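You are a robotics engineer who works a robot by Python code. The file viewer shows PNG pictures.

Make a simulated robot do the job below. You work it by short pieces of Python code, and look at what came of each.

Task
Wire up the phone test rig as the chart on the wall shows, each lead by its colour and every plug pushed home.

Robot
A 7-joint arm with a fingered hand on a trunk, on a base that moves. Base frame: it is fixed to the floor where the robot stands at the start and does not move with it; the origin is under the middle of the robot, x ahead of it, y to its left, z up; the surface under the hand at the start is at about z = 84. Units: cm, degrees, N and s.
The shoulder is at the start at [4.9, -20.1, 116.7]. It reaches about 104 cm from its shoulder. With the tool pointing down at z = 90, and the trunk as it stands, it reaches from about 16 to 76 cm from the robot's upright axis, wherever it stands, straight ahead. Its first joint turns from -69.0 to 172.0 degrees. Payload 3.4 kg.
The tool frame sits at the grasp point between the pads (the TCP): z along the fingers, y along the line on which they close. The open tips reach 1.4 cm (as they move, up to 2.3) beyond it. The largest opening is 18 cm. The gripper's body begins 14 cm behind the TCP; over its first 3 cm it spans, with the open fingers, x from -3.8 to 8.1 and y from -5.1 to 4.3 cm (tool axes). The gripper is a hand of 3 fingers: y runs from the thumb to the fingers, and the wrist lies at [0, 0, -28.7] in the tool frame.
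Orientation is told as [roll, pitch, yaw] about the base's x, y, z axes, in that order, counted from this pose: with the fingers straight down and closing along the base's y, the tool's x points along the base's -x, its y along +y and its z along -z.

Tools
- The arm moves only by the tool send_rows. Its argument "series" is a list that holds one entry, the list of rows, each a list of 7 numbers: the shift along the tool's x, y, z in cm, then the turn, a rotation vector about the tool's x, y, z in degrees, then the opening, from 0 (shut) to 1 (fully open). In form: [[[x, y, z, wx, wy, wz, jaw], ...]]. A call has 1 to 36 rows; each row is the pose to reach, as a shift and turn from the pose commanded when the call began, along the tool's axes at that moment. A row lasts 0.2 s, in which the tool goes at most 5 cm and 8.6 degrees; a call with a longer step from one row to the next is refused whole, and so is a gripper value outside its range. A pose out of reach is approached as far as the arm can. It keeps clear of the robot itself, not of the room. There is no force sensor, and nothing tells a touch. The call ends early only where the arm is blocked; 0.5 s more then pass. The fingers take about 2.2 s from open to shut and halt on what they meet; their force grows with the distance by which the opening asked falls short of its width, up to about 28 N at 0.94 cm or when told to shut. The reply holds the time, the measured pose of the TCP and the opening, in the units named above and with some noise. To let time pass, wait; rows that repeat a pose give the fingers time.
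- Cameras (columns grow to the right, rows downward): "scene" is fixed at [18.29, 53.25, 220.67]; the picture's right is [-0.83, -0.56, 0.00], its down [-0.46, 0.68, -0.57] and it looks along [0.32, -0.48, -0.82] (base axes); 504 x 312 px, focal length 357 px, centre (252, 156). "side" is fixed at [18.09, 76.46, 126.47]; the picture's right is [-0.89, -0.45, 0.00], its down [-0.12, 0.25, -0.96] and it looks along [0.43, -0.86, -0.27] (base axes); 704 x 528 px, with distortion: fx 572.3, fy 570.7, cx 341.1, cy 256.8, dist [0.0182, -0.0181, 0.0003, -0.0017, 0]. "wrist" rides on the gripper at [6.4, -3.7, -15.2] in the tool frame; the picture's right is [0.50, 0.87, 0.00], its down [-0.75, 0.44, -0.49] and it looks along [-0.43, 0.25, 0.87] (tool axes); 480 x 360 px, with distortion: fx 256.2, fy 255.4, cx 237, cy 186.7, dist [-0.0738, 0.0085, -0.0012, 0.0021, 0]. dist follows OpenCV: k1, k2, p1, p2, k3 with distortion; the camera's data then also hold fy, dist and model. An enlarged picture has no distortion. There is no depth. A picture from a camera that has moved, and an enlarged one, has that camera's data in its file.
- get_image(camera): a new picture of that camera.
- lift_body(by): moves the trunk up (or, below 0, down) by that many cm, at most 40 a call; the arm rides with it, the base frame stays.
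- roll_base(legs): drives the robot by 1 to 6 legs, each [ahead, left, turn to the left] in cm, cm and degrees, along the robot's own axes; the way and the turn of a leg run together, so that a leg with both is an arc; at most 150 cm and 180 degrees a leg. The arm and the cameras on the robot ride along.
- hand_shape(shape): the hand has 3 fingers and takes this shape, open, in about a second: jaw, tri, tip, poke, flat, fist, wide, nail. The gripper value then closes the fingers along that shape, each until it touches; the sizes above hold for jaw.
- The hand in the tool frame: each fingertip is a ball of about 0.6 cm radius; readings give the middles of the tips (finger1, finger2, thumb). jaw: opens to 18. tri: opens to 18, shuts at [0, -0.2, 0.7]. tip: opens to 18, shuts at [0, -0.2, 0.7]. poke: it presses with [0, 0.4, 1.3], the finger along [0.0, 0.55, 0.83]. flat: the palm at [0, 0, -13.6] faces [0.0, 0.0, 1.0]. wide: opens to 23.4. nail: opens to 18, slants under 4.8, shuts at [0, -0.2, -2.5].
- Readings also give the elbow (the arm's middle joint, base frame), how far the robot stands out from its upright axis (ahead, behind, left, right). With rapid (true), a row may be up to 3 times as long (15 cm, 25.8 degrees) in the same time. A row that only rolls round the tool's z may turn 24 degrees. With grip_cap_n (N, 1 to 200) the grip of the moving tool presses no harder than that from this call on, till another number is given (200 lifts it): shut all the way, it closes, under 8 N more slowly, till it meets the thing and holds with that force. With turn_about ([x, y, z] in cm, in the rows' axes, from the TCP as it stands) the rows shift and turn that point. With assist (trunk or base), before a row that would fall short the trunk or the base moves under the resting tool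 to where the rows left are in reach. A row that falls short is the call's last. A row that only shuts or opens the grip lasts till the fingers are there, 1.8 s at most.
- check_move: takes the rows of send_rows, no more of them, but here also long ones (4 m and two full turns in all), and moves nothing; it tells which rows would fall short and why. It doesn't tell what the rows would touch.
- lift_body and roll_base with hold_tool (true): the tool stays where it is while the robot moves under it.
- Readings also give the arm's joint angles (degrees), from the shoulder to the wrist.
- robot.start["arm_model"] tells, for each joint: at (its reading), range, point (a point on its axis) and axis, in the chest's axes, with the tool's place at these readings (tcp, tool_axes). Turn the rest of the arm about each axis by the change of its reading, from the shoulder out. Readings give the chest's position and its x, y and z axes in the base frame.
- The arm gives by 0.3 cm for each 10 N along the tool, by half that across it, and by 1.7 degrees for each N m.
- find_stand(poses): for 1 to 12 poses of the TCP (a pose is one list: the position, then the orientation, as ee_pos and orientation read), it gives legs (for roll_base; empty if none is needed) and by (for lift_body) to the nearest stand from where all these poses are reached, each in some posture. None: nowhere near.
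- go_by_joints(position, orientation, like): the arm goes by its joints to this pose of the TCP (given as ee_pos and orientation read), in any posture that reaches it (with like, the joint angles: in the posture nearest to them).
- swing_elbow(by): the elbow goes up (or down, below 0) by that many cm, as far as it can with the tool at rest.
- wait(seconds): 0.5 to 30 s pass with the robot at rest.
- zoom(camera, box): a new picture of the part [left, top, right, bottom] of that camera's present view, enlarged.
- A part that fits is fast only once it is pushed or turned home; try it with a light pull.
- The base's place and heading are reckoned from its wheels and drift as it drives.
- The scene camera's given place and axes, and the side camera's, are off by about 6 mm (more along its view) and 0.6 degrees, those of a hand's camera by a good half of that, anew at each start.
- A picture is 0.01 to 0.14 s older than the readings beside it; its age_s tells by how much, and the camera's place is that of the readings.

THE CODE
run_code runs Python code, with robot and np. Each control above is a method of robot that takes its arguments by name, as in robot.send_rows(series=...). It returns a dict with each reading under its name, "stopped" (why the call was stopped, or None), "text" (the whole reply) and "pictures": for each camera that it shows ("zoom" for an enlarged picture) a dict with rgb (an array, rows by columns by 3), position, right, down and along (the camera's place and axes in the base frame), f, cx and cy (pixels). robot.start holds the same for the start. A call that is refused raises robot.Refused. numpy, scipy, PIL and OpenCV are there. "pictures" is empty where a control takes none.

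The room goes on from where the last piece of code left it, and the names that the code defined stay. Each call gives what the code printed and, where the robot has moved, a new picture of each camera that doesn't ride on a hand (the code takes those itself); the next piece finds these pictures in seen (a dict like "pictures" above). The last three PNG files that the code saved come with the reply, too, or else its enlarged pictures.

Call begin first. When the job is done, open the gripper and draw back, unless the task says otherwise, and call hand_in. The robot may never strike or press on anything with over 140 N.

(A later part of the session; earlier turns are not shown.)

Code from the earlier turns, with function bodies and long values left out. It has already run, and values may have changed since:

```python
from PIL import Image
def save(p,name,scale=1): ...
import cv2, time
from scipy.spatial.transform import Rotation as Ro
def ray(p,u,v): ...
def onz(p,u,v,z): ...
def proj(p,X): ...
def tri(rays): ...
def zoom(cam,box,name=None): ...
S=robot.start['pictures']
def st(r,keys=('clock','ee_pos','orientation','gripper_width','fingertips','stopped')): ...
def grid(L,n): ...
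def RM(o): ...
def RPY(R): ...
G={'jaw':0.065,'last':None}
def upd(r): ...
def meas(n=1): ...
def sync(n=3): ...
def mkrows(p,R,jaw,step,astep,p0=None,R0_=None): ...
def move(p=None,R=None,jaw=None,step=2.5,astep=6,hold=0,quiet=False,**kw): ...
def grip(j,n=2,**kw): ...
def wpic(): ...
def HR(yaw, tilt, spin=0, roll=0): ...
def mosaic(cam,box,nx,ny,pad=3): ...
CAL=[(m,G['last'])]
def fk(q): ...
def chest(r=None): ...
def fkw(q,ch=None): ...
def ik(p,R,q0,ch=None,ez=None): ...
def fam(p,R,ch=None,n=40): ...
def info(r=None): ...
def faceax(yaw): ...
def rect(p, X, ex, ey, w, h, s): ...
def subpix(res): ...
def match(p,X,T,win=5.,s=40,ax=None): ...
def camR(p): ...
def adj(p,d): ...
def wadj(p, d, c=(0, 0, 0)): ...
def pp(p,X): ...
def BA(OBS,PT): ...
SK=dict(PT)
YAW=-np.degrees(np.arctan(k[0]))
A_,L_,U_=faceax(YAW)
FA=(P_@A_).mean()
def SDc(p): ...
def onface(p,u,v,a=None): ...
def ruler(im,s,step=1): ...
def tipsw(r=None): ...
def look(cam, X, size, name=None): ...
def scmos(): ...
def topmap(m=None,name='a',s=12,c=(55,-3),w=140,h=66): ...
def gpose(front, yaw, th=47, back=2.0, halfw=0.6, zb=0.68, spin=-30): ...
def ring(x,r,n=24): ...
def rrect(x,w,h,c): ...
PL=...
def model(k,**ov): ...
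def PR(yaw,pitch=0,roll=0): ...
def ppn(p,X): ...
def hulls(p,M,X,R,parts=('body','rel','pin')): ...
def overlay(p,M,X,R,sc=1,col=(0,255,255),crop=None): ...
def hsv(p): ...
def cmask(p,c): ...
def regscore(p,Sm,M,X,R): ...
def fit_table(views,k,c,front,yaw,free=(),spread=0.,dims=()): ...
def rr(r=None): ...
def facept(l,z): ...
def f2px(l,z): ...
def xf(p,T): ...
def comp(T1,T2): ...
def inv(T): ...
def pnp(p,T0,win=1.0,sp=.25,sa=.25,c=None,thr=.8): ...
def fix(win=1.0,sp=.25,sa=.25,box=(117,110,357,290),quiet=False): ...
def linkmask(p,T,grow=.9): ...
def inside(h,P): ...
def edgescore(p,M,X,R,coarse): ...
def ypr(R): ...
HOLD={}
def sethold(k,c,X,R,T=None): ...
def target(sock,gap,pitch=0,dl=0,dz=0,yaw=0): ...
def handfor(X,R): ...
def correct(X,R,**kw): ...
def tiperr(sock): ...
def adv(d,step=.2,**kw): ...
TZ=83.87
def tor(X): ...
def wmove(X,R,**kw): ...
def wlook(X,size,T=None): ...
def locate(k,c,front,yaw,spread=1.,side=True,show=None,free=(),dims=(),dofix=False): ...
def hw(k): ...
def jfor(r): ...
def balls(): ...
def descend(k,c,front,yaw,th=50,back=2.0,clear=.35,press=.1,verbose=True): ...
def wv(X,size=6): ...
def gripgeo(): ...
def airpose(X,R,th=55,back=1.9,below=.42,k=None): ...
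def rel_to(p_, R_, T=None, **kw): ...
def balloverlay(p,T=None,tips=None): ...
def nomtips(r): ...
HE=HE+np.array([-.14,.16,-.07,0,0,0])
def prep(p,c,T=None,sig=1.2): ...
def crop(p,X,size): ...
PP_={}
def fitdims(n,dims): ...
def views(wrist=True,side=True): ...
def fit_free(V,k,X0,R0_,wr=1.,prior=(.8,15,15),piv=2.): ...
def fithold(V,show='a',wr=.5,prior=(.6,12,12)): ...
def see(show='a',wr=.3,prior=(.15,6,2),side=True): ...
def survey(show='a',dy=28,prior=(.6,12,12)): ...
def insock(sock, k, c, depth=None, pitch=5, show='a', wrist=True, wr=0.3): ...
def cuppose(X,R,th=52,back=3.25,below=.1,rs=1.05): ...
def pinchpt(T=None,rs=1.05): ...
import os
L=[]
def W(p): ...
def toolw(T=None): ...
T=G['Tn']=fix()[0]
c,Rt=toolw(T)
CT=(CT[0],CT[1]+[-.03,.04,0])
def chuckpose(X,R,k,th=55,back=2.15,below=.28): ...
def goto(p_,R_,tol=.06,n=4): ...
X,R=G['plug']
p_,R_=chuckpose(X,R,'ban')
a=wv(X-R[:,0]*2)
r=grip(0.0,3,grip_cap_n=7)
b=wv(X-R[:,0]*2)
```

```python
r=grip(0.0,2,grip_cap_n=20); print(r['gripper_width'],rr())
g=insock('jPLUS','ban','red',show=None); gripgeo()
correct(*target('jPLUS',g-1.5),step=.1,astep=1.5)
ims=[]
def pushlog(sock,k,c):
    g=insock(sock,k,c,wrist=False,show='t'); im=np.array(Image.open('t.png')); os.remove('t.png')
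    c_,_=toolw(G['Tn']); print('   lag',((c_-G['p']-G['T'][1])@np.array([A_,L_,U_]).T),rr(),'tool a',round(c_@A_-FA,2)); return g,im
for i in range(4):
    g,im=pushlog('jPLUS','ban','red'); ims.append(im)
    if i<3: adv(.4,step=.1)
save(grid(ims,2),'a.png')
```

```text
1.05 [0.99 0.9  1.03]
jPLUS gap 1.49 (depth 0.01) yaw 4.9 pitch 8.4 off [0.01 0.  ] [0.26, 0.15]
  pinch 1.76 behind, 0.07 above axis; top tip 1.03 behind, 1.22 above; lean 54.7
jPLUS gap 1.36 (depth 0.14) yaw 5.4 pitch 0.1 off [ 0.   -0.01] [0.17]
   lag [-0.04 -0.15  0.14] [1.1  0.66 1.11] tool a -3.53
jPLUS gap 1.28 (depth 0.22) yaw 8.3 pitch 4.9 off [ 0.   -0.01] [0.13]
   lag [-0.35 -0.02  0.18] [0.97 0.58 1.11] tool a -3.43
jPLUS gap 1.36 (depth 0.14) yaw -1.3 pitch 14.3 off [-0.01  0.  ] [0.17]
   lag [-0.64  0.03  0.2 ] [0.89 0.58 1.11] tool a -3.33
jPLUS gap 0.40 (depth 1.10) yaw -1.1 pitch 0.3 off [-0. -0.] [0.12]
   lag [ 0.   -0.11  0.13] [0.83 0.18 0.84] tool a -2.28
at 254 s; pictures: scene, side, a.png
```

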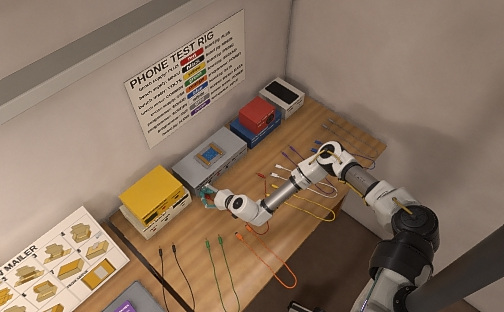

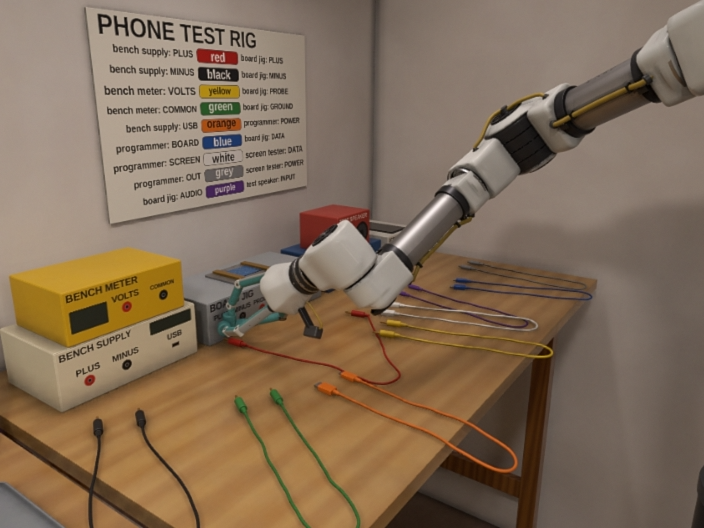

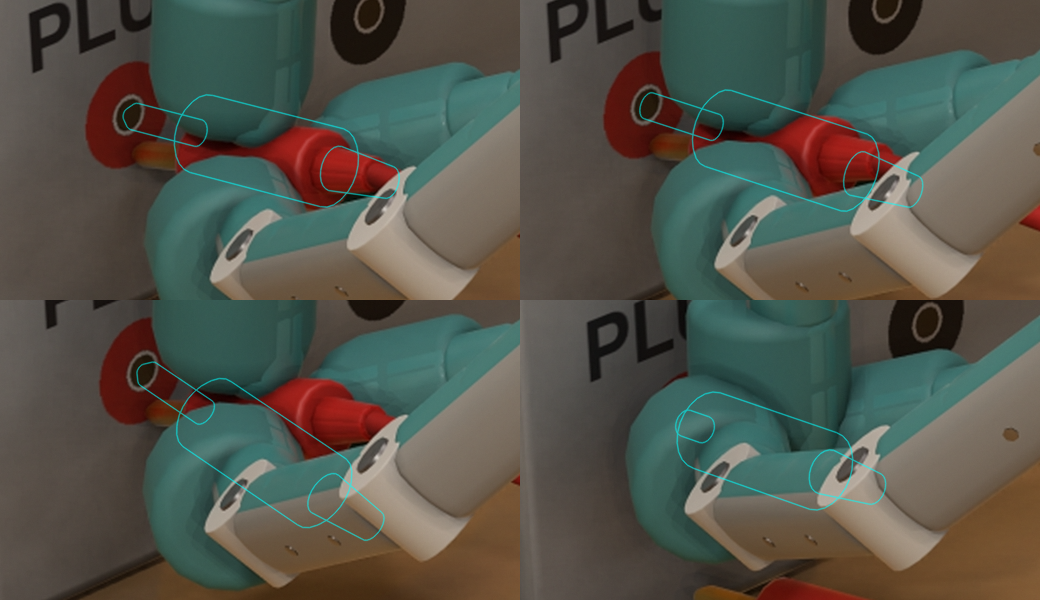

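```python
def tz(X): return 83.87-0.0010*(np.array(X)@L_-14)
def locate(k,c,front,yaw,spread=1.,side=True,show=None,dofix=True,free=()):
    global TZ; TZ=tz(front)
    mid=np.array(front)-faceax(yaw)[0]*1.5; mid[2]=TZ+.5
    T=fix(quiet=True,box=(60,110,420,360))[0] if dofix else G['T']; G['Tn']=T
    V=[wlook(mid,9+2*spread,T)]+([look('side',mid,9+2*spread)] if side else [])
    X,yw,R,sc,ex,M=fit_table(V,k,c,np.array(front),yaw,spread=spread,free=free); print('plug',X,'(a,l %.1f %.1f)'%(X@A_,X@L_),'yaw %.1f score %.2f'%(yw,sc),{a:round(float(b),2) for a,b in ex.items()})
    G['pics']=[overlay(v,M,X,R,1,crop=(300,260)) for v in V]
    if show: save(np.hstack(G['pics']),show+'.png')
    if sc<.7: save(np.hstack([cv2.resize(v['rgb'],(480,360)) for v in V]),'a.png'); raise RuntimeError('plug not found')
    return X,yw
def wv(X,size=6): return wlook(X,size,G.get('Tn'))['rgb'][50:310,90:390]
def RP(k): return {'ban':1.29,'aud':1.15,'bar':1.11,'A':1.53,'C':1.36}[k]    # tip radius at a light pinch
def pick(k,c,front,yaw,th=52,back=2.1,clear=.32,press=.22,dj=.06,cap=5,lift=2.5):
    ro=(hw(k)+.6+clear)/.866; rs=(hw(k)+.6)/.866; zb=.6+(ro-rs)/2*np.sin(np.radians(th))
    gp,gR=gpose(front,yaw,th=th,back=back,halfw=hw(k),zb=zb)
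    if abs(G['jaw']-jfor(ro))>1e-4: grip(jfor(ro),grip_cap_n=200)
    wmove(gp+[0,0,2.8],gR,quiet=True,step=1.5); r=wmove(gp+[0,0,1.4],gR,quiet=True,step=.5); E=[np.array(r['ee_pos'])-G['p']]
    a,l,u=faceax(yaw); T=G['T']; V=[wlook(front-a*1.5,6,T)]; tw=toolw(T)[0]
    X,yw,R,sc,ex,M=fit_table(V,k,c,front,yaw); d=(X-R[:,0]*back)-(front-a*back); e=tw-gp
    off=l*((d-e)@l)-a*np.clip((E[0]@a+e@a)/2,-.15,.15); print('centre %.2f axial %.2f yaw %.1f sc %.2f'%((d-e)@l,d@a,yw-yaw,sc),end='; ')
    if abs((d-e)@l)>.7: raise RuntimeError('off')
    gp=gp+off; r=wmove(gp+[0,0,.7],gR,quiet=True,step=.25); E.append(np.array(r['ee_pos'])-G['p']); ez=(E[0][2]+E[1][2]+e[2]-1.4)/3
    r=wmove(gp+[0,0,-press-ez],gR,quiet=True,step=.2); print('ez %.2f down'%ez,np.array(r['ee_pos'])-G['p'],balls(),rr())
    G['Tn']=T; ims=[wv(front-a*1.5)]
    r=grip(jfor(RP(k)-dj),3,grip_cap_n=cap); r0=rr()
    wmove(gp+[0,0,.5],gR,step=.2,quiet=True); wmove(gp+[0,0,lift]-A_*(1.5 if front@A_>73 else 0),gR,step=.5,quiet=True); print('closed',r0,'lifted',rr())
    g0,_=gpose(front,yaw,th=th,back=back,halfw=hw(k),zb=.62); HOLD.update(k=k,c=c,X=gR.T@(front-g0),R=gR.T@PR(yaw,2))
    p,Rt=G['T'][0]@G['p']+G['T'][1],G['T'][0]@G['R']; ims.append(wv(p+Rt@HOLD['X']-a*1.5)); G['pics']=G.get('pics',[])+ims; save(np.hstack(G['pics']),'a.png')
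grip(0.13,grip_cap_n=200); move(G['p']-A_*2.5+[0,0,2.5],HR(YAW,52,-30),step=1)
front,yaw=locate('ban','red',onz(SDc(S['side']),230,340,84.45),0,spread=1)
pick('ban','red',front,yaw)
```

```text
at [74.54  2.64 90.33] [ 32.9 -43.1 -51.8] err [ 0.23 -0.03  0.03] [ 0.08 -0.2   0.13] w 2.45
plug [77.37  2.36 84.46] (a,l 76.1 13.9) yaw -2.8 score 1.04 {}
centre 0.02 axial -0.41 yaw -0.2 sc 0.99; ez 0.01 down [ 0.05 -0.06  0.34] [0.73 2.9  0.72] [1.86 1.9  1.71]
closed [1.17 0.66 1.21] lifted [1.2  0.96 1.04]
at 265 s; pictures: scene, side, a.png
```

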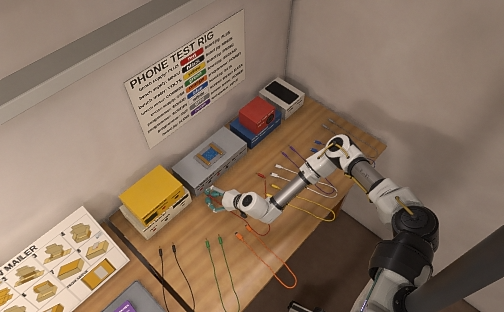

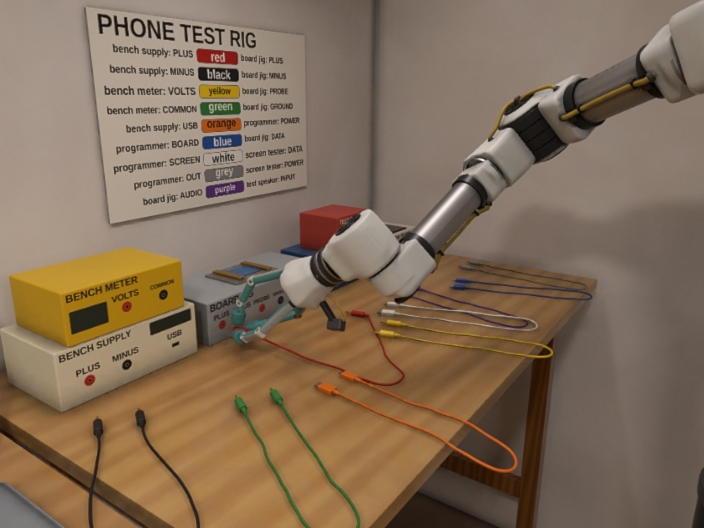

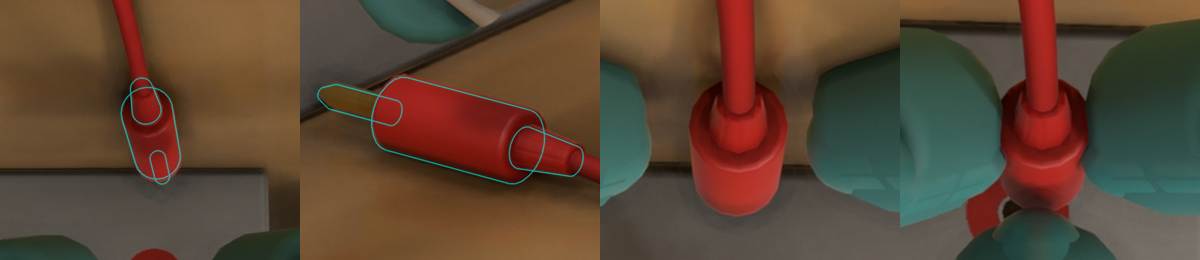

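```python
def fithold(V,show='a',wr=.5,prior=(.6,12,12)):
    k=HOLD['k']; X,R,sc,x=fit_free(V,k,HOLD['X'],HOLD['R'],wr,prior); HOLD.update(X=X,R=R); G['V']=V
    p,Rt=toolw(G['Tn']); G['plug']=(p+Rt@X,Rt@R); G['sc']=sc; G['dx']=x
    print('  in hand',x[:3],x[3:5]*[-25,25],'ypr',ypr(Rt@R)-[YAW,0,0],sc)
    G['im']=np.hstack([overlay(v,model(k),X,R,1,crop=((240 if v['cam']=='wrist' else 360),230)) for v in V])
    if show: save(G['im'],show+'.png')
def present(sock,gap=2.,dz=.5,dy=28):
    p_,R_=handfor(*target(sock,gap,dz=dz)); move(p_,R_,step=1.,astep=4,quiet=True); survey(None,dy); G['log']=[G['im']]
    if G['sc'][-1]<.3: flush(); raise RuntimeError('poor survey')
def flush(n='a'):
    L=G['log']; rows=[];cur=[]
    for im in L:
        if sum(a.shape[1] for a in cur)+im.shape[1]>1600: rows.append(cur); cur=[]
        cur.append(im)
    rows.append(cur); save(grid([grid(r,len(r))[:,:sum(a.shape[1] for a in r)] if len(r)==1 else np.hstack([np.pad(a,((0,max(b.shape[0] for b in r)-a.shape[0]),(0,0),(0,0))) for a in r]) for r in rows],1),n+'.png')
def align(sock,gap=.25,tol=.05,n=4,**kw):
    if (G['plug'][0]@A_+PL[HOLD['k']]['pin']-FA)<-1.3: correct(*target(sock,1.2),astep=4)
    for i in range(n):
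        correct(*target(sock,gap+(.2 if i==0 else 0),**kw)); see(None); e=tiperr(sock)
        if np.abs(G['dx'][:3]).max()>.25 or G['sc'][-1]<.15: G['log'].append(G['im']); flush(); raise RuntimeError('plug moved in hand')
        if i>0 and abs(e[1]-kw.get('dl',0))<tol and abs(e[2]-kw.get('dz',0))<tol: break
    G['log'].append(G['im']); return e
def insk(sock,wrist=True,minsc=.3):
    g=insock(sock,HOLD['k'],HOLD['c'],show='t',wrist=wrist); im=np.array(Image.open('t.png')); os.remove('t.png'); G['log'].append(cv2.resize(im,None,fx=230/300,fy=230/300,interpolation=cv2.INTER_AREA)); return g
present('jPLUS'); e=align('jPLUS')
adv(-e[0]+.45,step=.15); see(None,prior=(.3,6,3)); tiperr('jPLUS'); G['log'].append(G['im'])
grip(jfor(1.85),grip_cap_n=200); insk('jPLUS'); flush()
```

```text
in hand [ 0.06 -0.04 -0.08] [0.53 1.9 ] ypr [30.11  0.52  0.1 ] [0.34, 0.48, 0.73]
  pinch 2.08 behind, 0.26 above axis; top tip 0.93 behind, 1.61 above; lean 49.4
  in hand [ 0.05  0.04 -0.01] [1.95 0.35] ypr [0.36 2.13 0.14] [0.38, 0.43]
  tip depth,left,up [-0.3  -0.03  0.13] r [1.44 1.19 1.19]
  in hand [-0.01  0.    0.01] [ 0.65 -0.04] ypr [-0.17  0.56 -0.03] [0.37, 0.41]
  tip depth,left,up [-0.28  0.08  0.03] r [1.44 1.19 1.19]
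  in hand [ 0.01 -0.   -0.01] [0.04 0.03] ypr [-0.21  0.42  0.05] [0.39, 0.33]
  tip depth,left,up [-0.19 -0.15 -0.  ] r [1.31 1.19 1.19]
  in hand [ 0.01 -0.    0.02] [ 1.39 -0.17] ypr [0.17 1.1  0.14] [0.4, 0.33]
  tip depth,left,up [-0.26  0.04  0.12] r [1.31 1.19 1.19]
  in hand [-0.02 -0.04 -0.07] [ 0.21 -0.71] ypr [-0.55  1.26  0.16] [0.36, 0.25]
  tip depth,left,up [0.37 0.06 0.08] r [1.45 1.19 1.19]
jPLUS gap 1.24 (depth 0.26) yaw 0.8 pitch 10.8 off [ 0.03 -0.02] [0.83, 0.42]
at 276 s; pictures: scene, side, a.png
```

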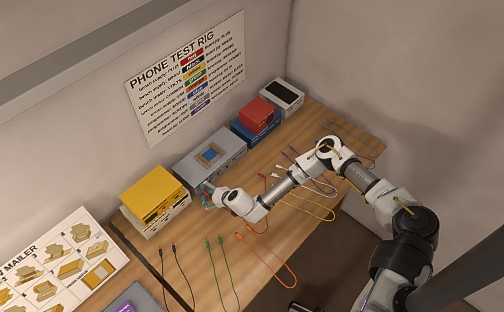

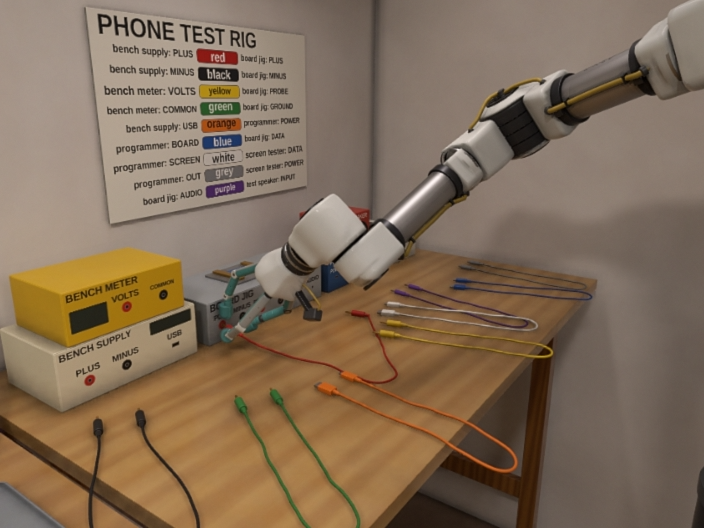

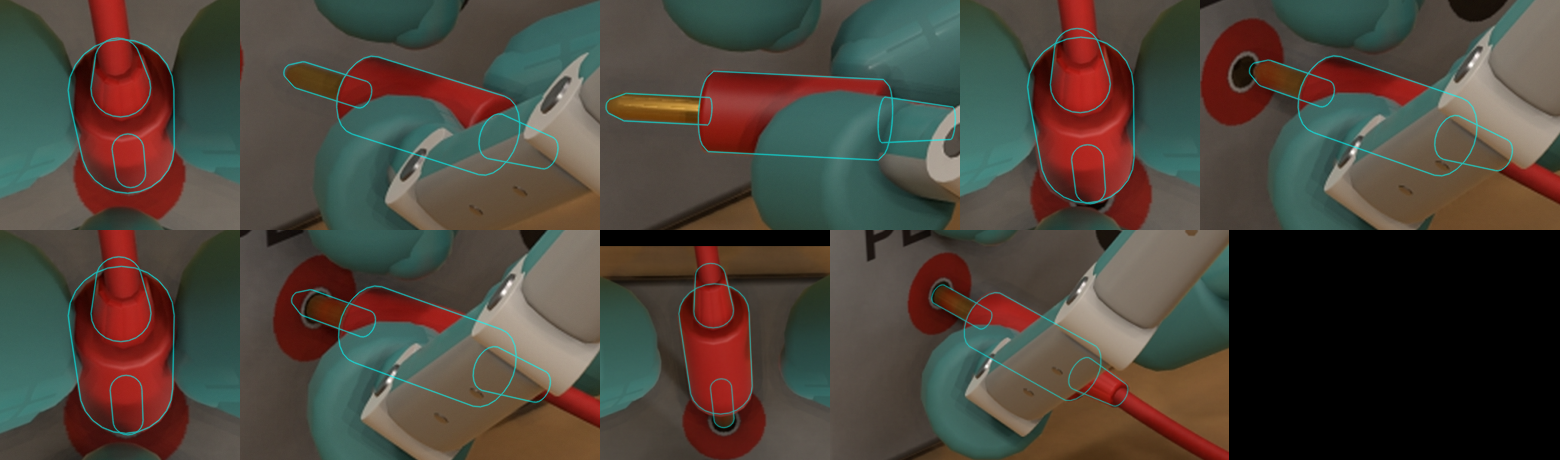

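```python
AX3=np.array([A_,L_,U_]).T
def regrip(sock,tilt=64,back=2.15,below=.25,cap=6):
    X,R=G['plug']; k=HOLD['k']; y,pit,_=ypr(R); th=tilt-pit
    p_,R_=chuckpose(X,R,k,th=th,back=back,below=below)
    Rn=HR(YAW,tilt,-30); p_=p_+.7*R_[:,2]-.7*Rn[:,2]
    e=goto(p_,Rn,tol=.08); G['log'].append(cv2.resize(wv(X-R[:,0]*2),None,fx=230/260,fy=230/260))
    r=grip(0.,3,grip_cap_n=cap); print('regrip',e,rr()); G['seat']=(SK[sock]-(X-R[:,0]*back))
def lag():
    c_,_=toolw(G['Tn']); return (c_-(G['T'][0]@G['p']+G['T'][1]))@AX3
G['log']=[]
regrip('jPLUS'); g=insk('jPLUS'); gripgeo(); print('lag',lag())
X,R=G['plug']; d=(SK['jPLUS']-(X-R[:,0]*2.0))@AX3; print(d)
move(G['p']+L_*d[1]+U_*d[2]+A_*.15,step=.1,quiet=True); g=insk('jPLUS'); gripgeo(); print('lag',lag(),rr())
flush()
```

```text
regrip (array([ 0.06, -0.04,  0.03]), 1) [1.17 0.97 1.13]
jPLUS gap 1.25 (depth 0.25) yaw 0.9 pitch 9.0 off [ 0.02 -0.01] [0.4, 0.57]
  pinch 2.02 behind, -0.26 above axis; top tip 1.15 behind, 1.01 above; lean 54.8
lag [ 0.02 -0.11  0.2 ]
[3.21 0.03 0.52]
jPLUS gap 1.10 (depth 0.40) yaw -0.2 pitch 2.2 off [-0.   -0.01] [0.37, 0.47]
  pinch 2.02 behind, -0.22 above axis; top tip 1.49 behind, 1.03 above; lean 61.5
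lag [-0.02 -0.04  0.11] [1.19 0.77 1.13]
at 281 s; pictures: scene, side, a.png
```

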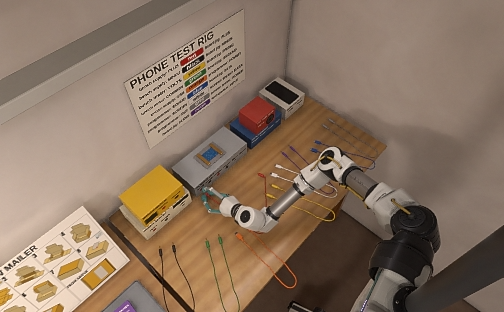

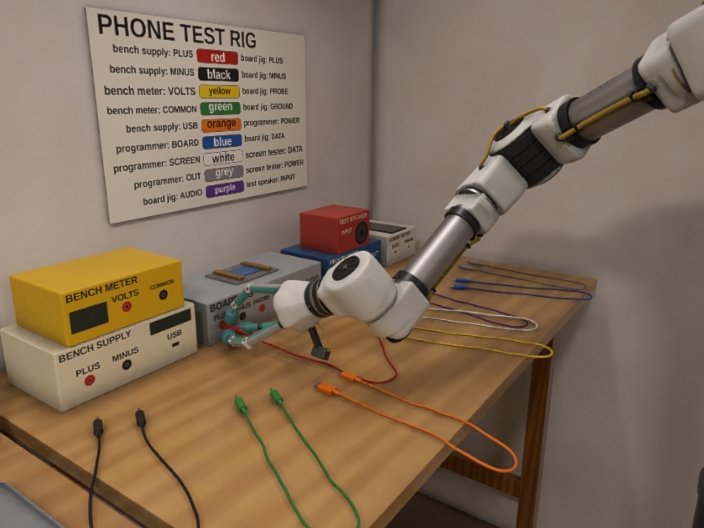

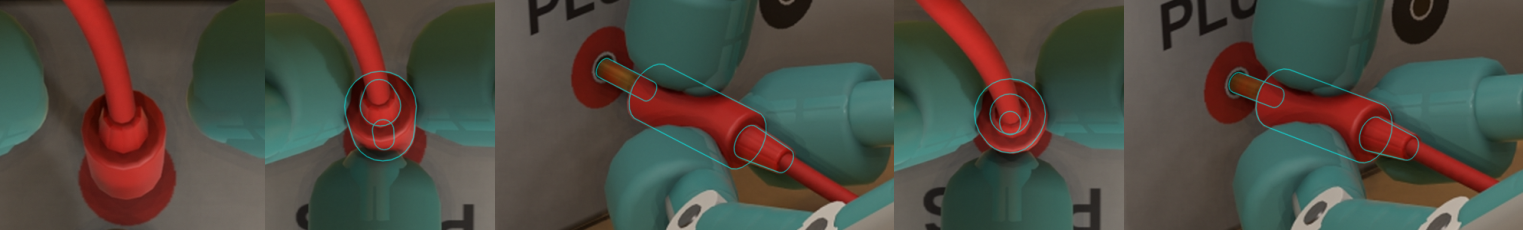

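```python
G['log']=[]
for i,cap in enumerate([6,10,12,12,12]):
    adv(.3,step=.1,grip_cap_n=cap); g=insk('jPLUS'); gripgeo(); lg=lag(); print('lag',lg,rr())
    X,R=G['plug']
    if abs(ypr(R)[1])>7 or g<.05 or lg[0]<-.6: break
flush()
```

```text
jPLUS gap 0.99 (depth 0.51) yaw 1.3 pitch 1.9 off [0.03 0.01] [0.41, 0.41]
  pinch 2.02 behind, -0.23 above axis; top tip 1.46 behind, 1.04 above; lean 61.8
lag [-0.17 -0.11  0.15] [1.19 0.77 1.13]
jPLUS gap 1.47 (depth 0.03) yaw 10.2 pitch 7.4 off [0.   0.01] [0.21, 0.37]
  pinch 1.13 behind, 0.03 above axis; top tip 0.49 behind, 1.18 above; lean 54.7
lag [-0.11 -0.15  0.18] [1.19 0.7  0.98]
at 283 s; pictures: scene, side, a.png
```

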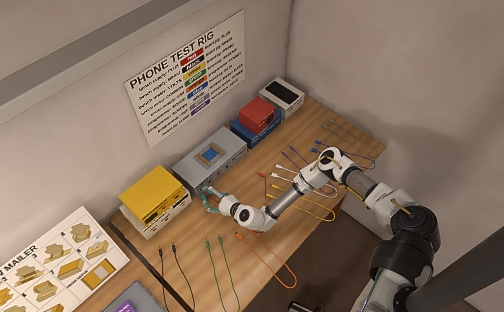

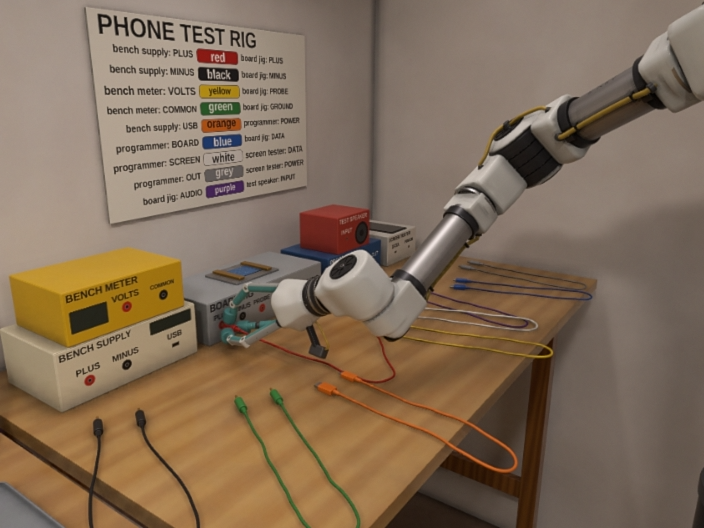

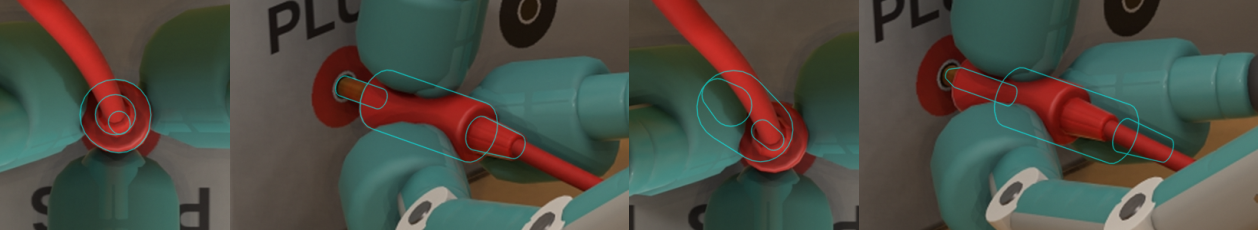

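```python
def snap(sock):
    G['Tn']=fix(quiet=True)[0]; a=wv(SK[sock]-A_*2); b=look('side',SK[sock]-A_*1.8,7)['rgb']
    G['log'].append(np.hstack([cv2.resize(a,(265,230)),cv2.resize(b,(308,230),interpolation=cv2.INTER_AREA)]))
G['log']=[]
for i in range(4):
    adv(.27,step=.1); snap('jPLUS'); lg=lag(); print('lag',lg,rr(),'pinch',(pinchpt(rs=1.15)-SK['jPLUS'])@AX3)
    if lg[0]<-.45: break
adv(-.3,step=.15); grip(jfor(1.85),grip_cap_n=200); move(G['p']-A_*3+[0,0,3],step=.8,quiet=True); insk('jPLUS'); flush()
```

```text
lag [-0.3  -0.08  0.19] [1.19 0.82 0.98] pinch [-2.51 -0.02 -0.26]
lag [-0.4  -0.03  0.17] [1.19 0.76 0.98] pinch [-2.35  0.04 -0.28]
lag [-0.54 -0.01  0.17] [1.19 0.76 0.98] pinch [-2.22  0.06 -0.27]
jPLUS gap 0.35 (depth 1.15) yaw 0.7 pitch 1.7 off [0.02 0.01] [0.58, 0.34]
at 291 s; pictures: scene, side, a.png
```

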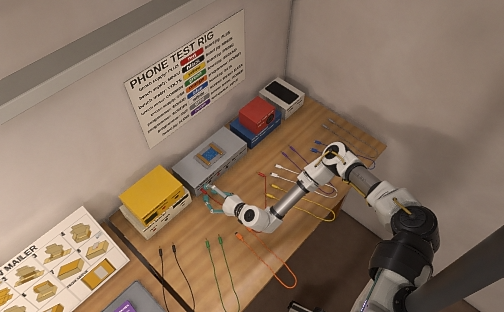

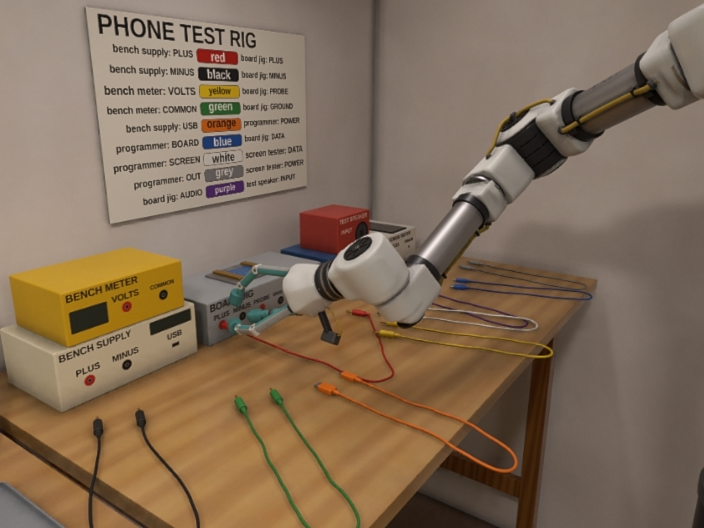

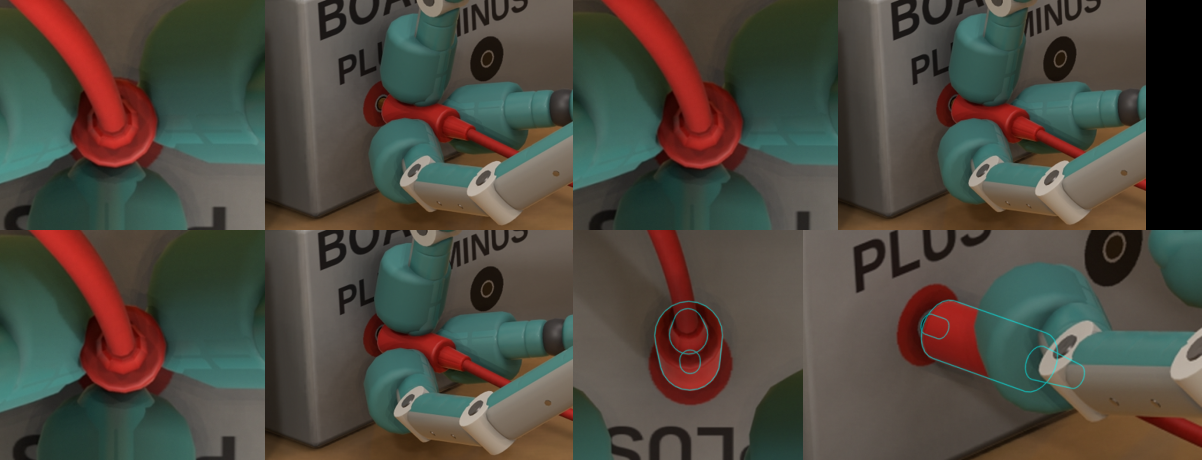

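```python
G['log']=[]
X,R=G['plug']; p_,R_=chuckpose(X,R,'ban',th=62,back=2.2,below=.3)
rel_to(p_+[0,0,1.],R_); G['Tn']=fix(quiet=True)[0]
regrip('jPLUS',tilt=64,back=2.2,below=.3,cap=20); G['Tn']=fix(quiet=True)[0]; l0=lag(); print(l0,(pinchpt(rs=1.15)-SK['jPLUS'])@AX3)
for i in range(7):
    adv(.25,step=.1); snap('jPLUS'); lg=lag()-l0; print('lag',lg,rr(),'pinch',(pinchpt(rs=1.15)-SK['jPLUS'])@AX3)
    if lg[0]<-.95: break
G['log']=G['log'][-2:]
adv(lg[0]*.8,step=.2); grip(jfor(1.85),grip_cap_n=200); move(G['p']-A_*1+[0,0,3.5],step=.8,quiet=True); insk('jPLUS'); flush()
```

```text
regrip (array([ 0.02,  0.03, -0.01]), 2) [1.13 0.8  0.88]
[ 0.03 -0.05  0.18] [-2.49  0.02 -0.31]
lag [-0.23 -0.01  0.05] [1.13 0.76 0.88] pinch [-2.47  0.01 -0.26]
lag [-0.43 -0.    0.06] [1.13 0.76 0.88] pinch [-2.43  0.02 -0.25]
lag [-0.63  0.04  0.08] [1.2  0.64 0.88] pinch [-2.37  0.06 -0.22]
lag [-0.47 -0.01  0.07] [1.2  0.64 0.88] pinch [-1.97  0.02 -0.24]
lag [-0.68 -0.01  0.05] [1.2  0.64 0.88] pinch [-1.92  0.01 -0.26]
lag [-0.86  0.03  0.06] [1.04 0.64 0.88] pinch [-1.85  0.05 -0.25]
lag [-1.05  0.04  0.09] [1.06 0.65 0.88] pinch [-1.79  0.06 -0.22]
jPLUS gap 0.01 (depth 1.49) yaw -0.5 pitch 1.6 off [0.02 0.02] [0.54, 0.25]
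at 309 s; pictures: scene, side, a.png
```

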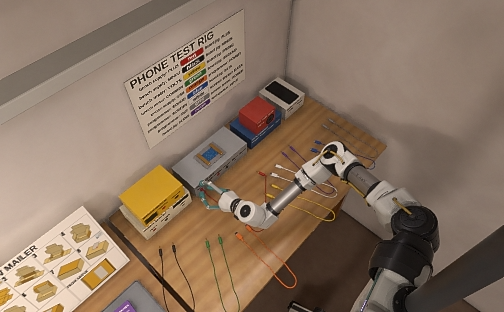

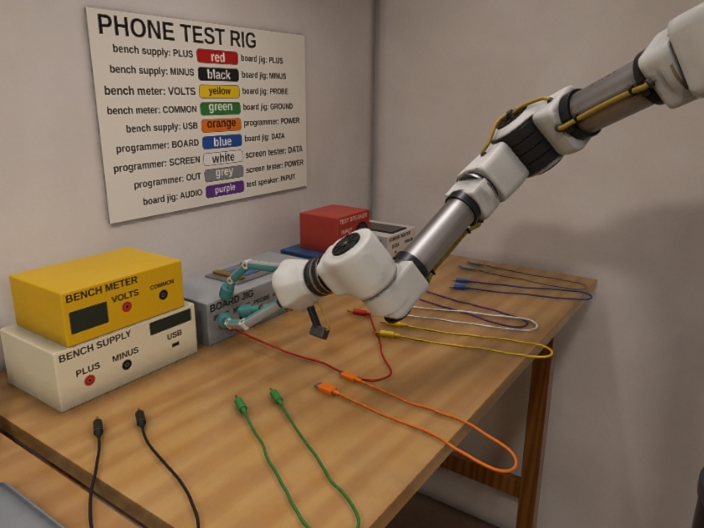

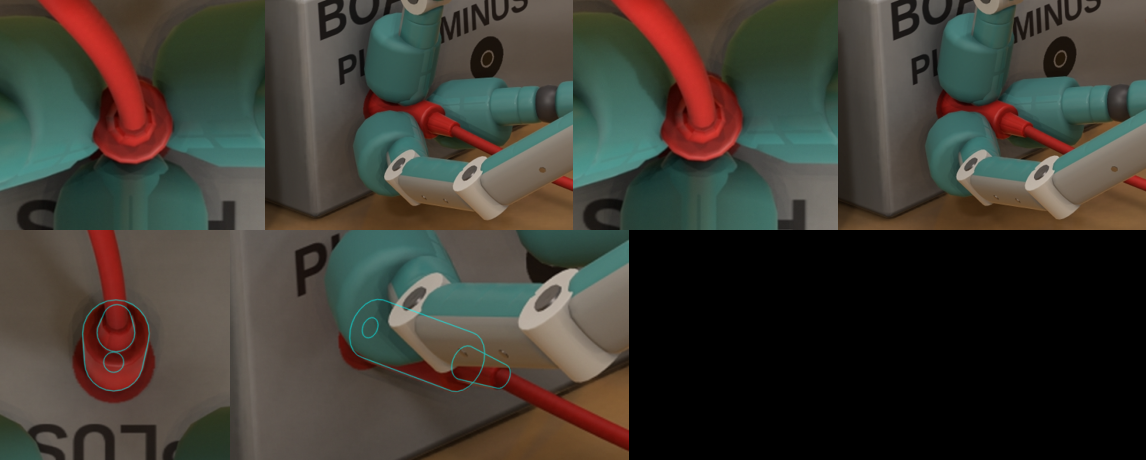

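```python
def park():
    move(G['p']+[0,0,max(0,97-G['p'][2])]-A_*3,quiet=True)
park(); move([52,-30,118],HR(YAW,40,-30)); info()
def topmap(name='a',s=9,c=(55,-3),w=130,h=58,box=[130,90,400,312],n=2):
    m=mosaic('scene',box,n,n); X=c[0]*A_+c[1]*L_+84.3*U_
    im=rect(m,X,-L_,-A_,w,h,s).copy()
    for l in range(-70,71,10):
        x=int((im.shape[1]-1)/2-(l-c[1])*s)
        if 0<=x<im.shape[1]: cv2.putText(im,str(l),(x-10,14),0,.45,(0,255,255),1); im[16:26,x]=(0,255,255)
        for a in range(30,81,10):
            y=int((im.shape[0]-1)/2-(a-c[0])*s); cv2.circle(im,(x,y),1,(0,255,255),-1)
    for a in range(20,91,10):
        y=int((im.shape[0]-1)/2-(a-c[0])*s); cv2.putText(im,str(a),(2,y+4),0,.45,(0,255,255),1)
    save(im,name+'.png')
topmap(); look('side',SK['jPLUS']-A_*1.5,10,'b')
```

```text
at [ 51.71 -30.01 117.83] [ 23.2 -34.  -45.8] err [-0.29 -0.01 -0.17] [ 0.13 -0.38  0.03] w 2.53
[92.9, 102.8, -88.5, 136.4, 63.5, -64.2, -11.8] el [-1.29, -38.44, 134.48] out [52.7, 27.8, 26.9, 66.3] base [1.44, 19.93, 0.2] ch [2.21, 19.01, 134.81]
at 314 s; pictures: scene, side, a.png, b.png
```

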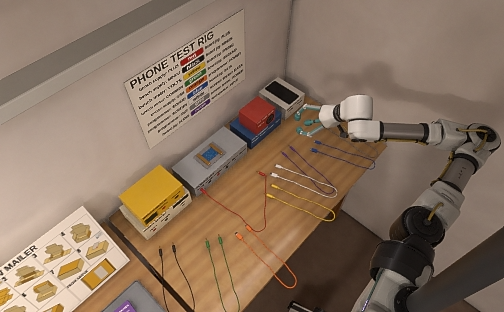

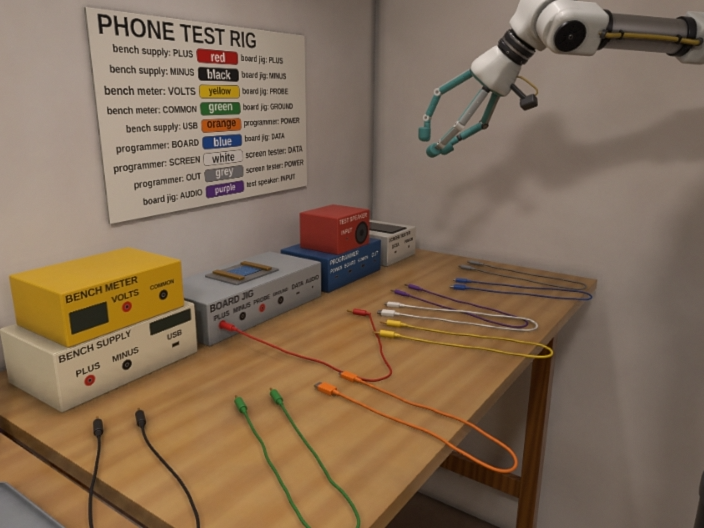

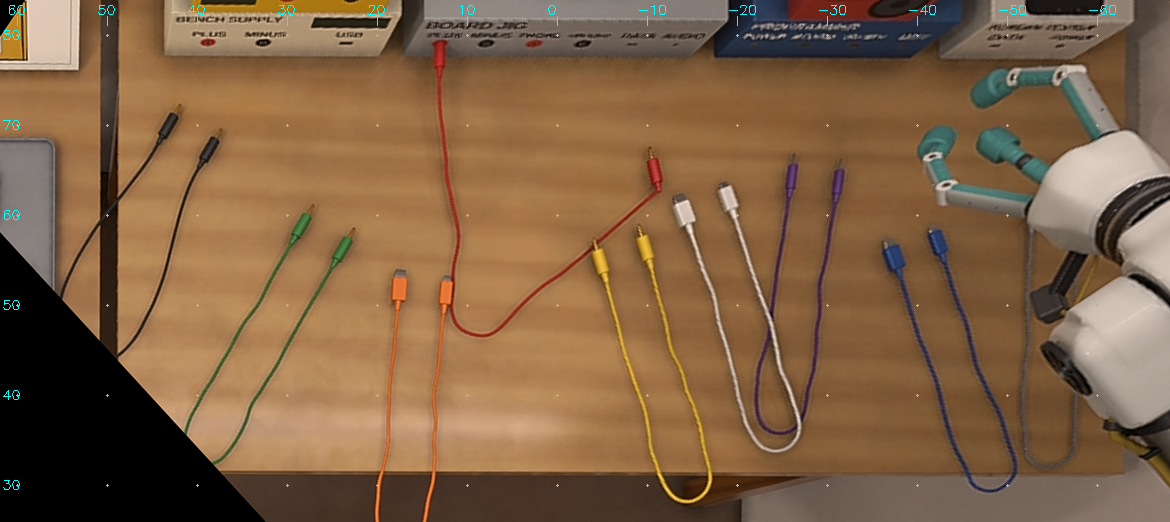

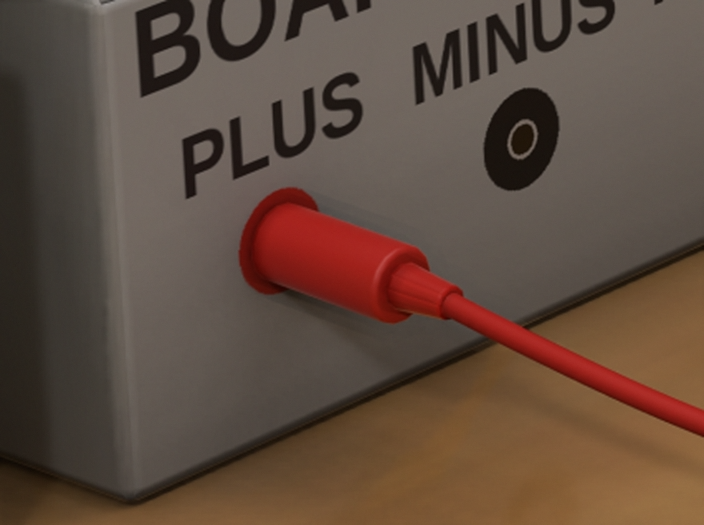

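```python
def al(a,l,z=84.45): return a*A_+l*L_+z*U_
def hover(front,yaw,th=52,h=5.5,via=True):
    global TZ; TZ=tz(front); gp,gR=gpose(front,yaw,th=th)
    if via:
        z=max(G['p'][2],97); 
        if G['p'][2]<96: move([*G['p'][:2],z],quiet=True)
        wmove([gp[0],gp[1],max(97,gp[2]+h)],gR,quiet=True,step=3.5)
    wmove(gp+[0,0,h],gR,quiet=True); info()
k,c,X,y,_=PP_['orA']; grip(jfor(2.0)); hover(X,y)
front,yaw=locate(k,c,X,y,spread=.5)
pick(k,c,front,yaw,back=2.0,dj=.15,cap=6)
```

```text
!! None [ -0.37 -19.51  10.39] [1.14 5.88 2.11]
clock: 320.4
ee_pos: [52.78, -10.08, 107.59]
orientation: [27.3, -38.6, -50.4]
gripper_width: 2.84
shape: jaw
fingertips: [[1.67, 1.0, 0.77], [-1.68, 1.0, 0.66], [-0.02, -1.93, 0.67]]
joint angles: [-34.9, 147.3, -12.6, 144.4, -1.0, -50.9, 94.2]
elbow: [25.3, -21.52, 159.42]
out of reach, approached as far as the arm can: row 7 (row 7: joint 2, 4 at its end (1 is at the shoulder); short by 1.7 cm and 1.0 degrees)
joints allow a turn about the tool's z of: [70.0, -260.0]
trunk travel left (down, up): [-45.6, 8.6]
robot x, y, heading: [1.45, 19.92, 0.2]
stands out: [53.4, 27.7, 26.9, 50.2]
chest position: [2.43, 19.16, 135.2]
chest axes: [[1.0, 0.0016, -0.0059], [-0.0016, 1.0, 0.0044], [0.0059, -0.0043, 1.0]]
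Traceback (most recent call last):
  File "code61", line 10, in <module>
    k,c,X,y,_=PP_['orA']; grip(jfor(2.0)); hover(X,y)
                                           ~~~~~^^^^^
  File "code61", line 8, in hover
    wmove([gp[0],gp[1],max(97,gp[2]+h)],gR,quiet=True,step=3.5)
    ~~~~~^^^^^^^^^^^^^^^^^^^^^^^^^^^^^^^^^^^^^^^^^^^^^^^^^^^^^^
  File "code33", line 4, in wmove
    def wmove(X,R,**kw): return move(tor(X),G['T'][0].T@R,**kw)
                                ~~~~^^^^^^^^^^^^^^^^^^^^^^^^^^^
  File "code6", line 34, in move
    print('!!',r['stopped'],e,ea); print(r['text']); sync(); raise RuntimeError('move stopped')
                                                             ^^^^^^^^^^^^^^^^^^^^^^^^^^^^^^^^^^
RuntimeError: move stopped
at 322 s; pictures: scene, side
```

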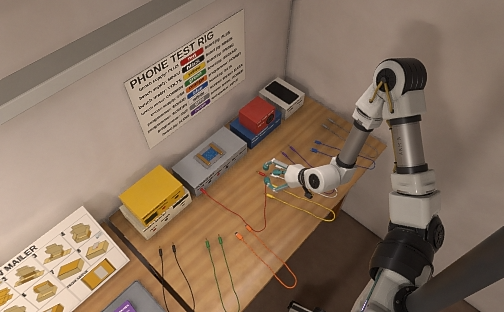

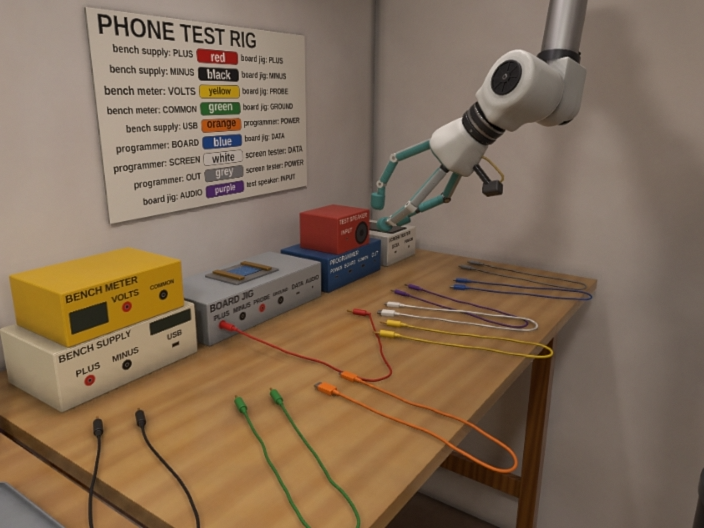

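```python
tp=np.array([64,0,108.]); tR=HR(YAW,45,-30)
q,e,el=ik(tp,tR,np.array([80,55,-110,120,25,-75,35.]),ez=130); print(q,e,el)
q1=np.array(G['last']['joint angles'])
for s in np.linspace(0,1,9):
    p,R,pts=fkw(q1+(q-q1)*s); print(p.round(),pts[3].round(),pts[5].round())
r=upd(robot.go_by_joints(position=tp.tolist(),orientation=RPY(tR).tolist(),like=q.tolist())); print(r['stopped']); print(sync()); info()
```

```text
[ 79.45  55.03 -98.31 130.37  28.43 -80.66  33.3 ] 5.554093195065649e-05 [ 28.41 -30.04 130.  ]
[ 53. -10. 108.] [ 25. -22. 159.] [ 32.  -6. 128.]
[ 54. -22. 114.] [ 17. -28. 159.] [ 32. -12. 130.]
[ 52. -31. 115.] [  9. -33. 155.] [ 31. -17. 131.]
[ 50. -34. 113.] [  5. -37. 148.] [ 31. -20. 129.]
[ 50. -33. 109.] [  4. -39. 140.] [ 32. -20. 127.]
[ 53. -27. 105.] [  7. -39. 133.] [ 35. -17. 125.]
[ 57. -19. 104.] [ 13. -37. 129.] [ 39. -12. 124.]
[ 61.  -9. 105.] [ 21. -34. 127.] [ 42.  -5. 126.]
[ 64.   0. 108.] [ 28. -30. 130.] [ 44.   3. 128.]
None
(array([ 63.93,   0.06, 108.04]), array([ 26.3, -37.9, -47.6]))
[75.8, 54.4, -94.6, 130.6, 27.5, -82.8, 31.8] el [28.57, -29.63, 128.71] out [64.7, 27.7, 26.9, 57.1] base [1.44, 19.92, 0.2] ch [2.51, 19.28, 135.53]
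at 329 s; pictures: scene, side
```

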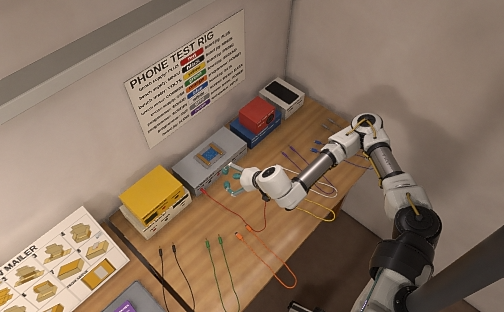

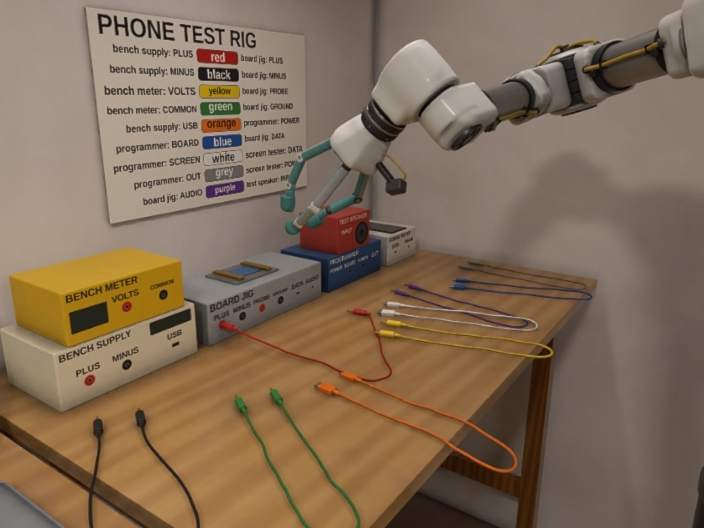

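```python
def hover(front,yaw,th=52,h=5.5,zc=93.5):
    global TZ; TZ=tz(front); gp,gR=gpose(front,yaw,th=th)
    if G['p'][2]<zc-.5: move([*G['p'][:2],zc],quiet=True)
    wmove([gp[0],gp[1],max(zc,gp[2]+h)],gR,quiet=True,step=3)
    wmove(gp+[0,0,h],gR,quiet=True); info()
move([64,4,95],quiet=True)
hover(X,y)
front,yaw=locate(k,c,X,y,spread=.5)
pick(k,c,front,yaw,back=2.0,dj=.15,cap=6)
```

```text
[53.4, 36.7, -109.3, 123.9, -6.8, -98.2, 54.1] el [29.73, -20.79, 114.67] out [53.7, 27.7, 26.9, 48.7] base [1.45, 19.92, 0.2] ch [2.41, 19.38, 135.46]
plug [55.33  9.1  84.3 ] (a,l 53.4 17.3) yaw -13.0 score 1.03 {}
centre -0.05 axial -0.44 yaw 0.0 sc 0.91; ez -0.03 down [ 0.15 -0.02  0.15] [0.55 2.89 0.61] [1.95 1.96 1.83]
closed [1.54 0.63 1.34] lifted [1.54 0.94 1.34]
at 343 s; pictures: scene, side, a.png
```

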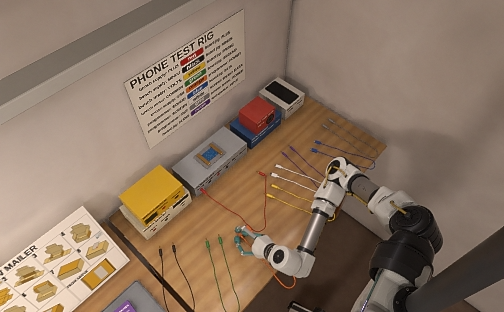

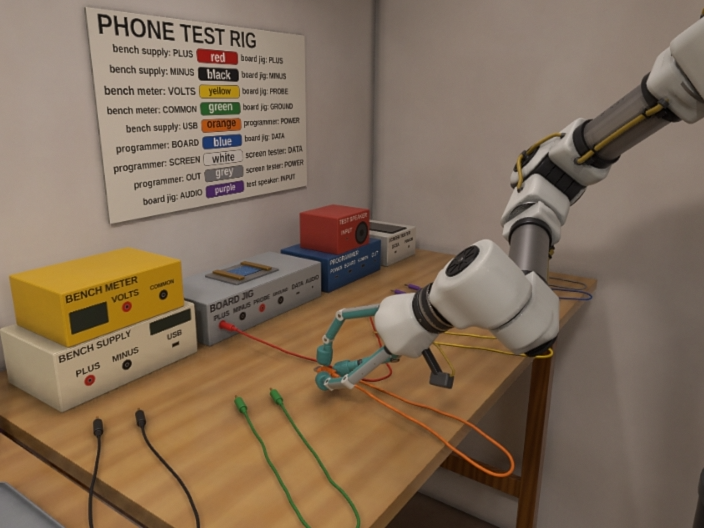

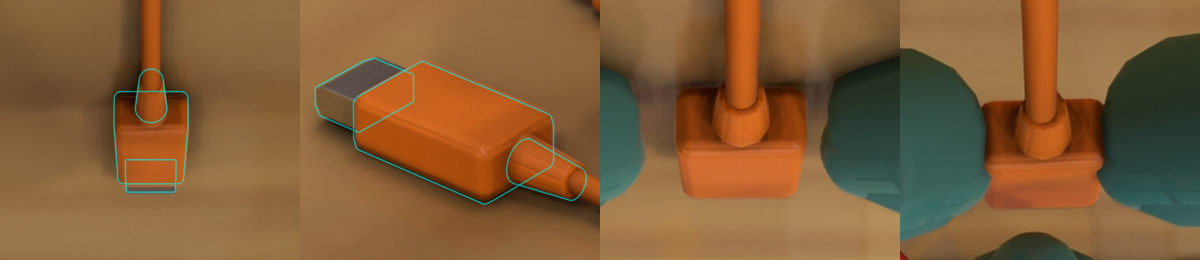

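```python
def carry(sock,z=90.5,gap=4):
    p_,R_=handfor(*target(sock,gap,dz=.5)); z=max(z,p_[2])
    move([*G['p'][:2],z],step=1,quiet=True); move([p_[0],p_[1],z],R_,step=1.5,astep=4,quiet=True); move(p_,R_,step=1,quiet=True); print(rr()); info()
def align(sock,gap=.25,tol=.07,n=5,**kw):
    if (G['plug'][0]@A_+PL[HOLD['k']]['pin']-FA)<-1.3: correct(*target(sock,1.2,**kw),astep=4)
    want=np.array([-gap,kw.get('dl',0),kw.get('dz',0)]); Ti=G['T'][0].T
    correct(*target(sock,gap+.2,**kw)); see(None); e=tiperr(sock); correct(*target(sock,gap,**kw)); P=[G['p'].copy()]
    for i in range(n):
        see(None); e=tiperr(sock)
        if np.abs(G['dx'][:3]).max()>.25 or G['sc'][-1]<.12: G['log'].append(G['im']); flush(); raise RuntimeError('plug moved in hand')
        P.append(G['p']+Ti@(AX3@(want-e))); m=np.mean(P[-4:],0)
        if np.abs((want-e)[1:]).max()<tol or i==n-1: break
        move(m,step=.2,quiet=True)
    G['ideal']=m; G['log'].append(G['im']); return e
grip(G['jaw'],1,grip_cap_n=10); carry('sUSB'); present('sUSB'); e=align('sUSB'); flush()
```

```text
[1.6  0.94 1.32]
[62.8, 26.6, -103.5, 91.5, 8.1, -69.4, 44.2] el [35.44, -14.81, 118.13] out [73.6, 27.7, 26.9, 42.6] base [1.45, 19.92, 0.2] ch [2.66, 19.37, 135.33]
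  in hand [0.05 0.02 0.05] [1.76 1.94] ypr [29.77  1.62  1.67] [0.45, 0.23, 0.4]
  pinch 1.94 behind, 0.33 above axis; top tip 1.02 behind, 1.62 above; lean 48.2
pnp: few 2
  in hand [ 0.03 -0.03  0.02] [-0.63 -0.62] ypr [-0.67 -0.49 -0.08] [0.53, 0.14]
  tip depth,left,up [-0.31 -0.01  0.13] r [1.51 0.94 1.28]
pnp: few 2
  in hand [ 0.04  0.02 -0.03] [-0.08  0.89] ypr [ 1.15 -0.08 -0.52] [0.57, 0.43]
  tip depth,left,up [-0.2   0.01 -0.2 ] r [1.51 0.94 1.28]
pnp: few 2
  in hand [-0.   -0.01  0.  ] [ 0.   -0.26] ypr [ 0.94 -0.04 -0.54] [0.57, 0.26]
  tip depth,left,up [-0.32  0.07 -0.03] r [1.51 0.94 1.28]
pnp: few 2
  in hand [-0. -0. -0.] [-0.    0.02] ypr [ 0.95 -0.05 -0.53] [0.56, 0.27]
  tip depth,left,up [-0.32  0.07 -0.01] r [1.51 0.94 1.28]
pnp: few 2
  in hand [-0.01  0.01 -0.01] [-0.03 -0.27] ypr [ 0.68 -0.08 -0.3 ] [0.51, 0.4]
  tip depth,left,up [-0.33  0.08 -0.02] r [1.51 0.94 1.28]
pnp: few 2
  in hand [-0.07 -0.01  0.03] [ 0.05 -0.08] ypr [ 0.52  0.04 -0.67] [0.55, 0.44]
  tip depth,left,up [-0.23  0.02 -0.05] r [1.51 0.94 1.28]
at 358 s; pictures: scene, side, a.png
```

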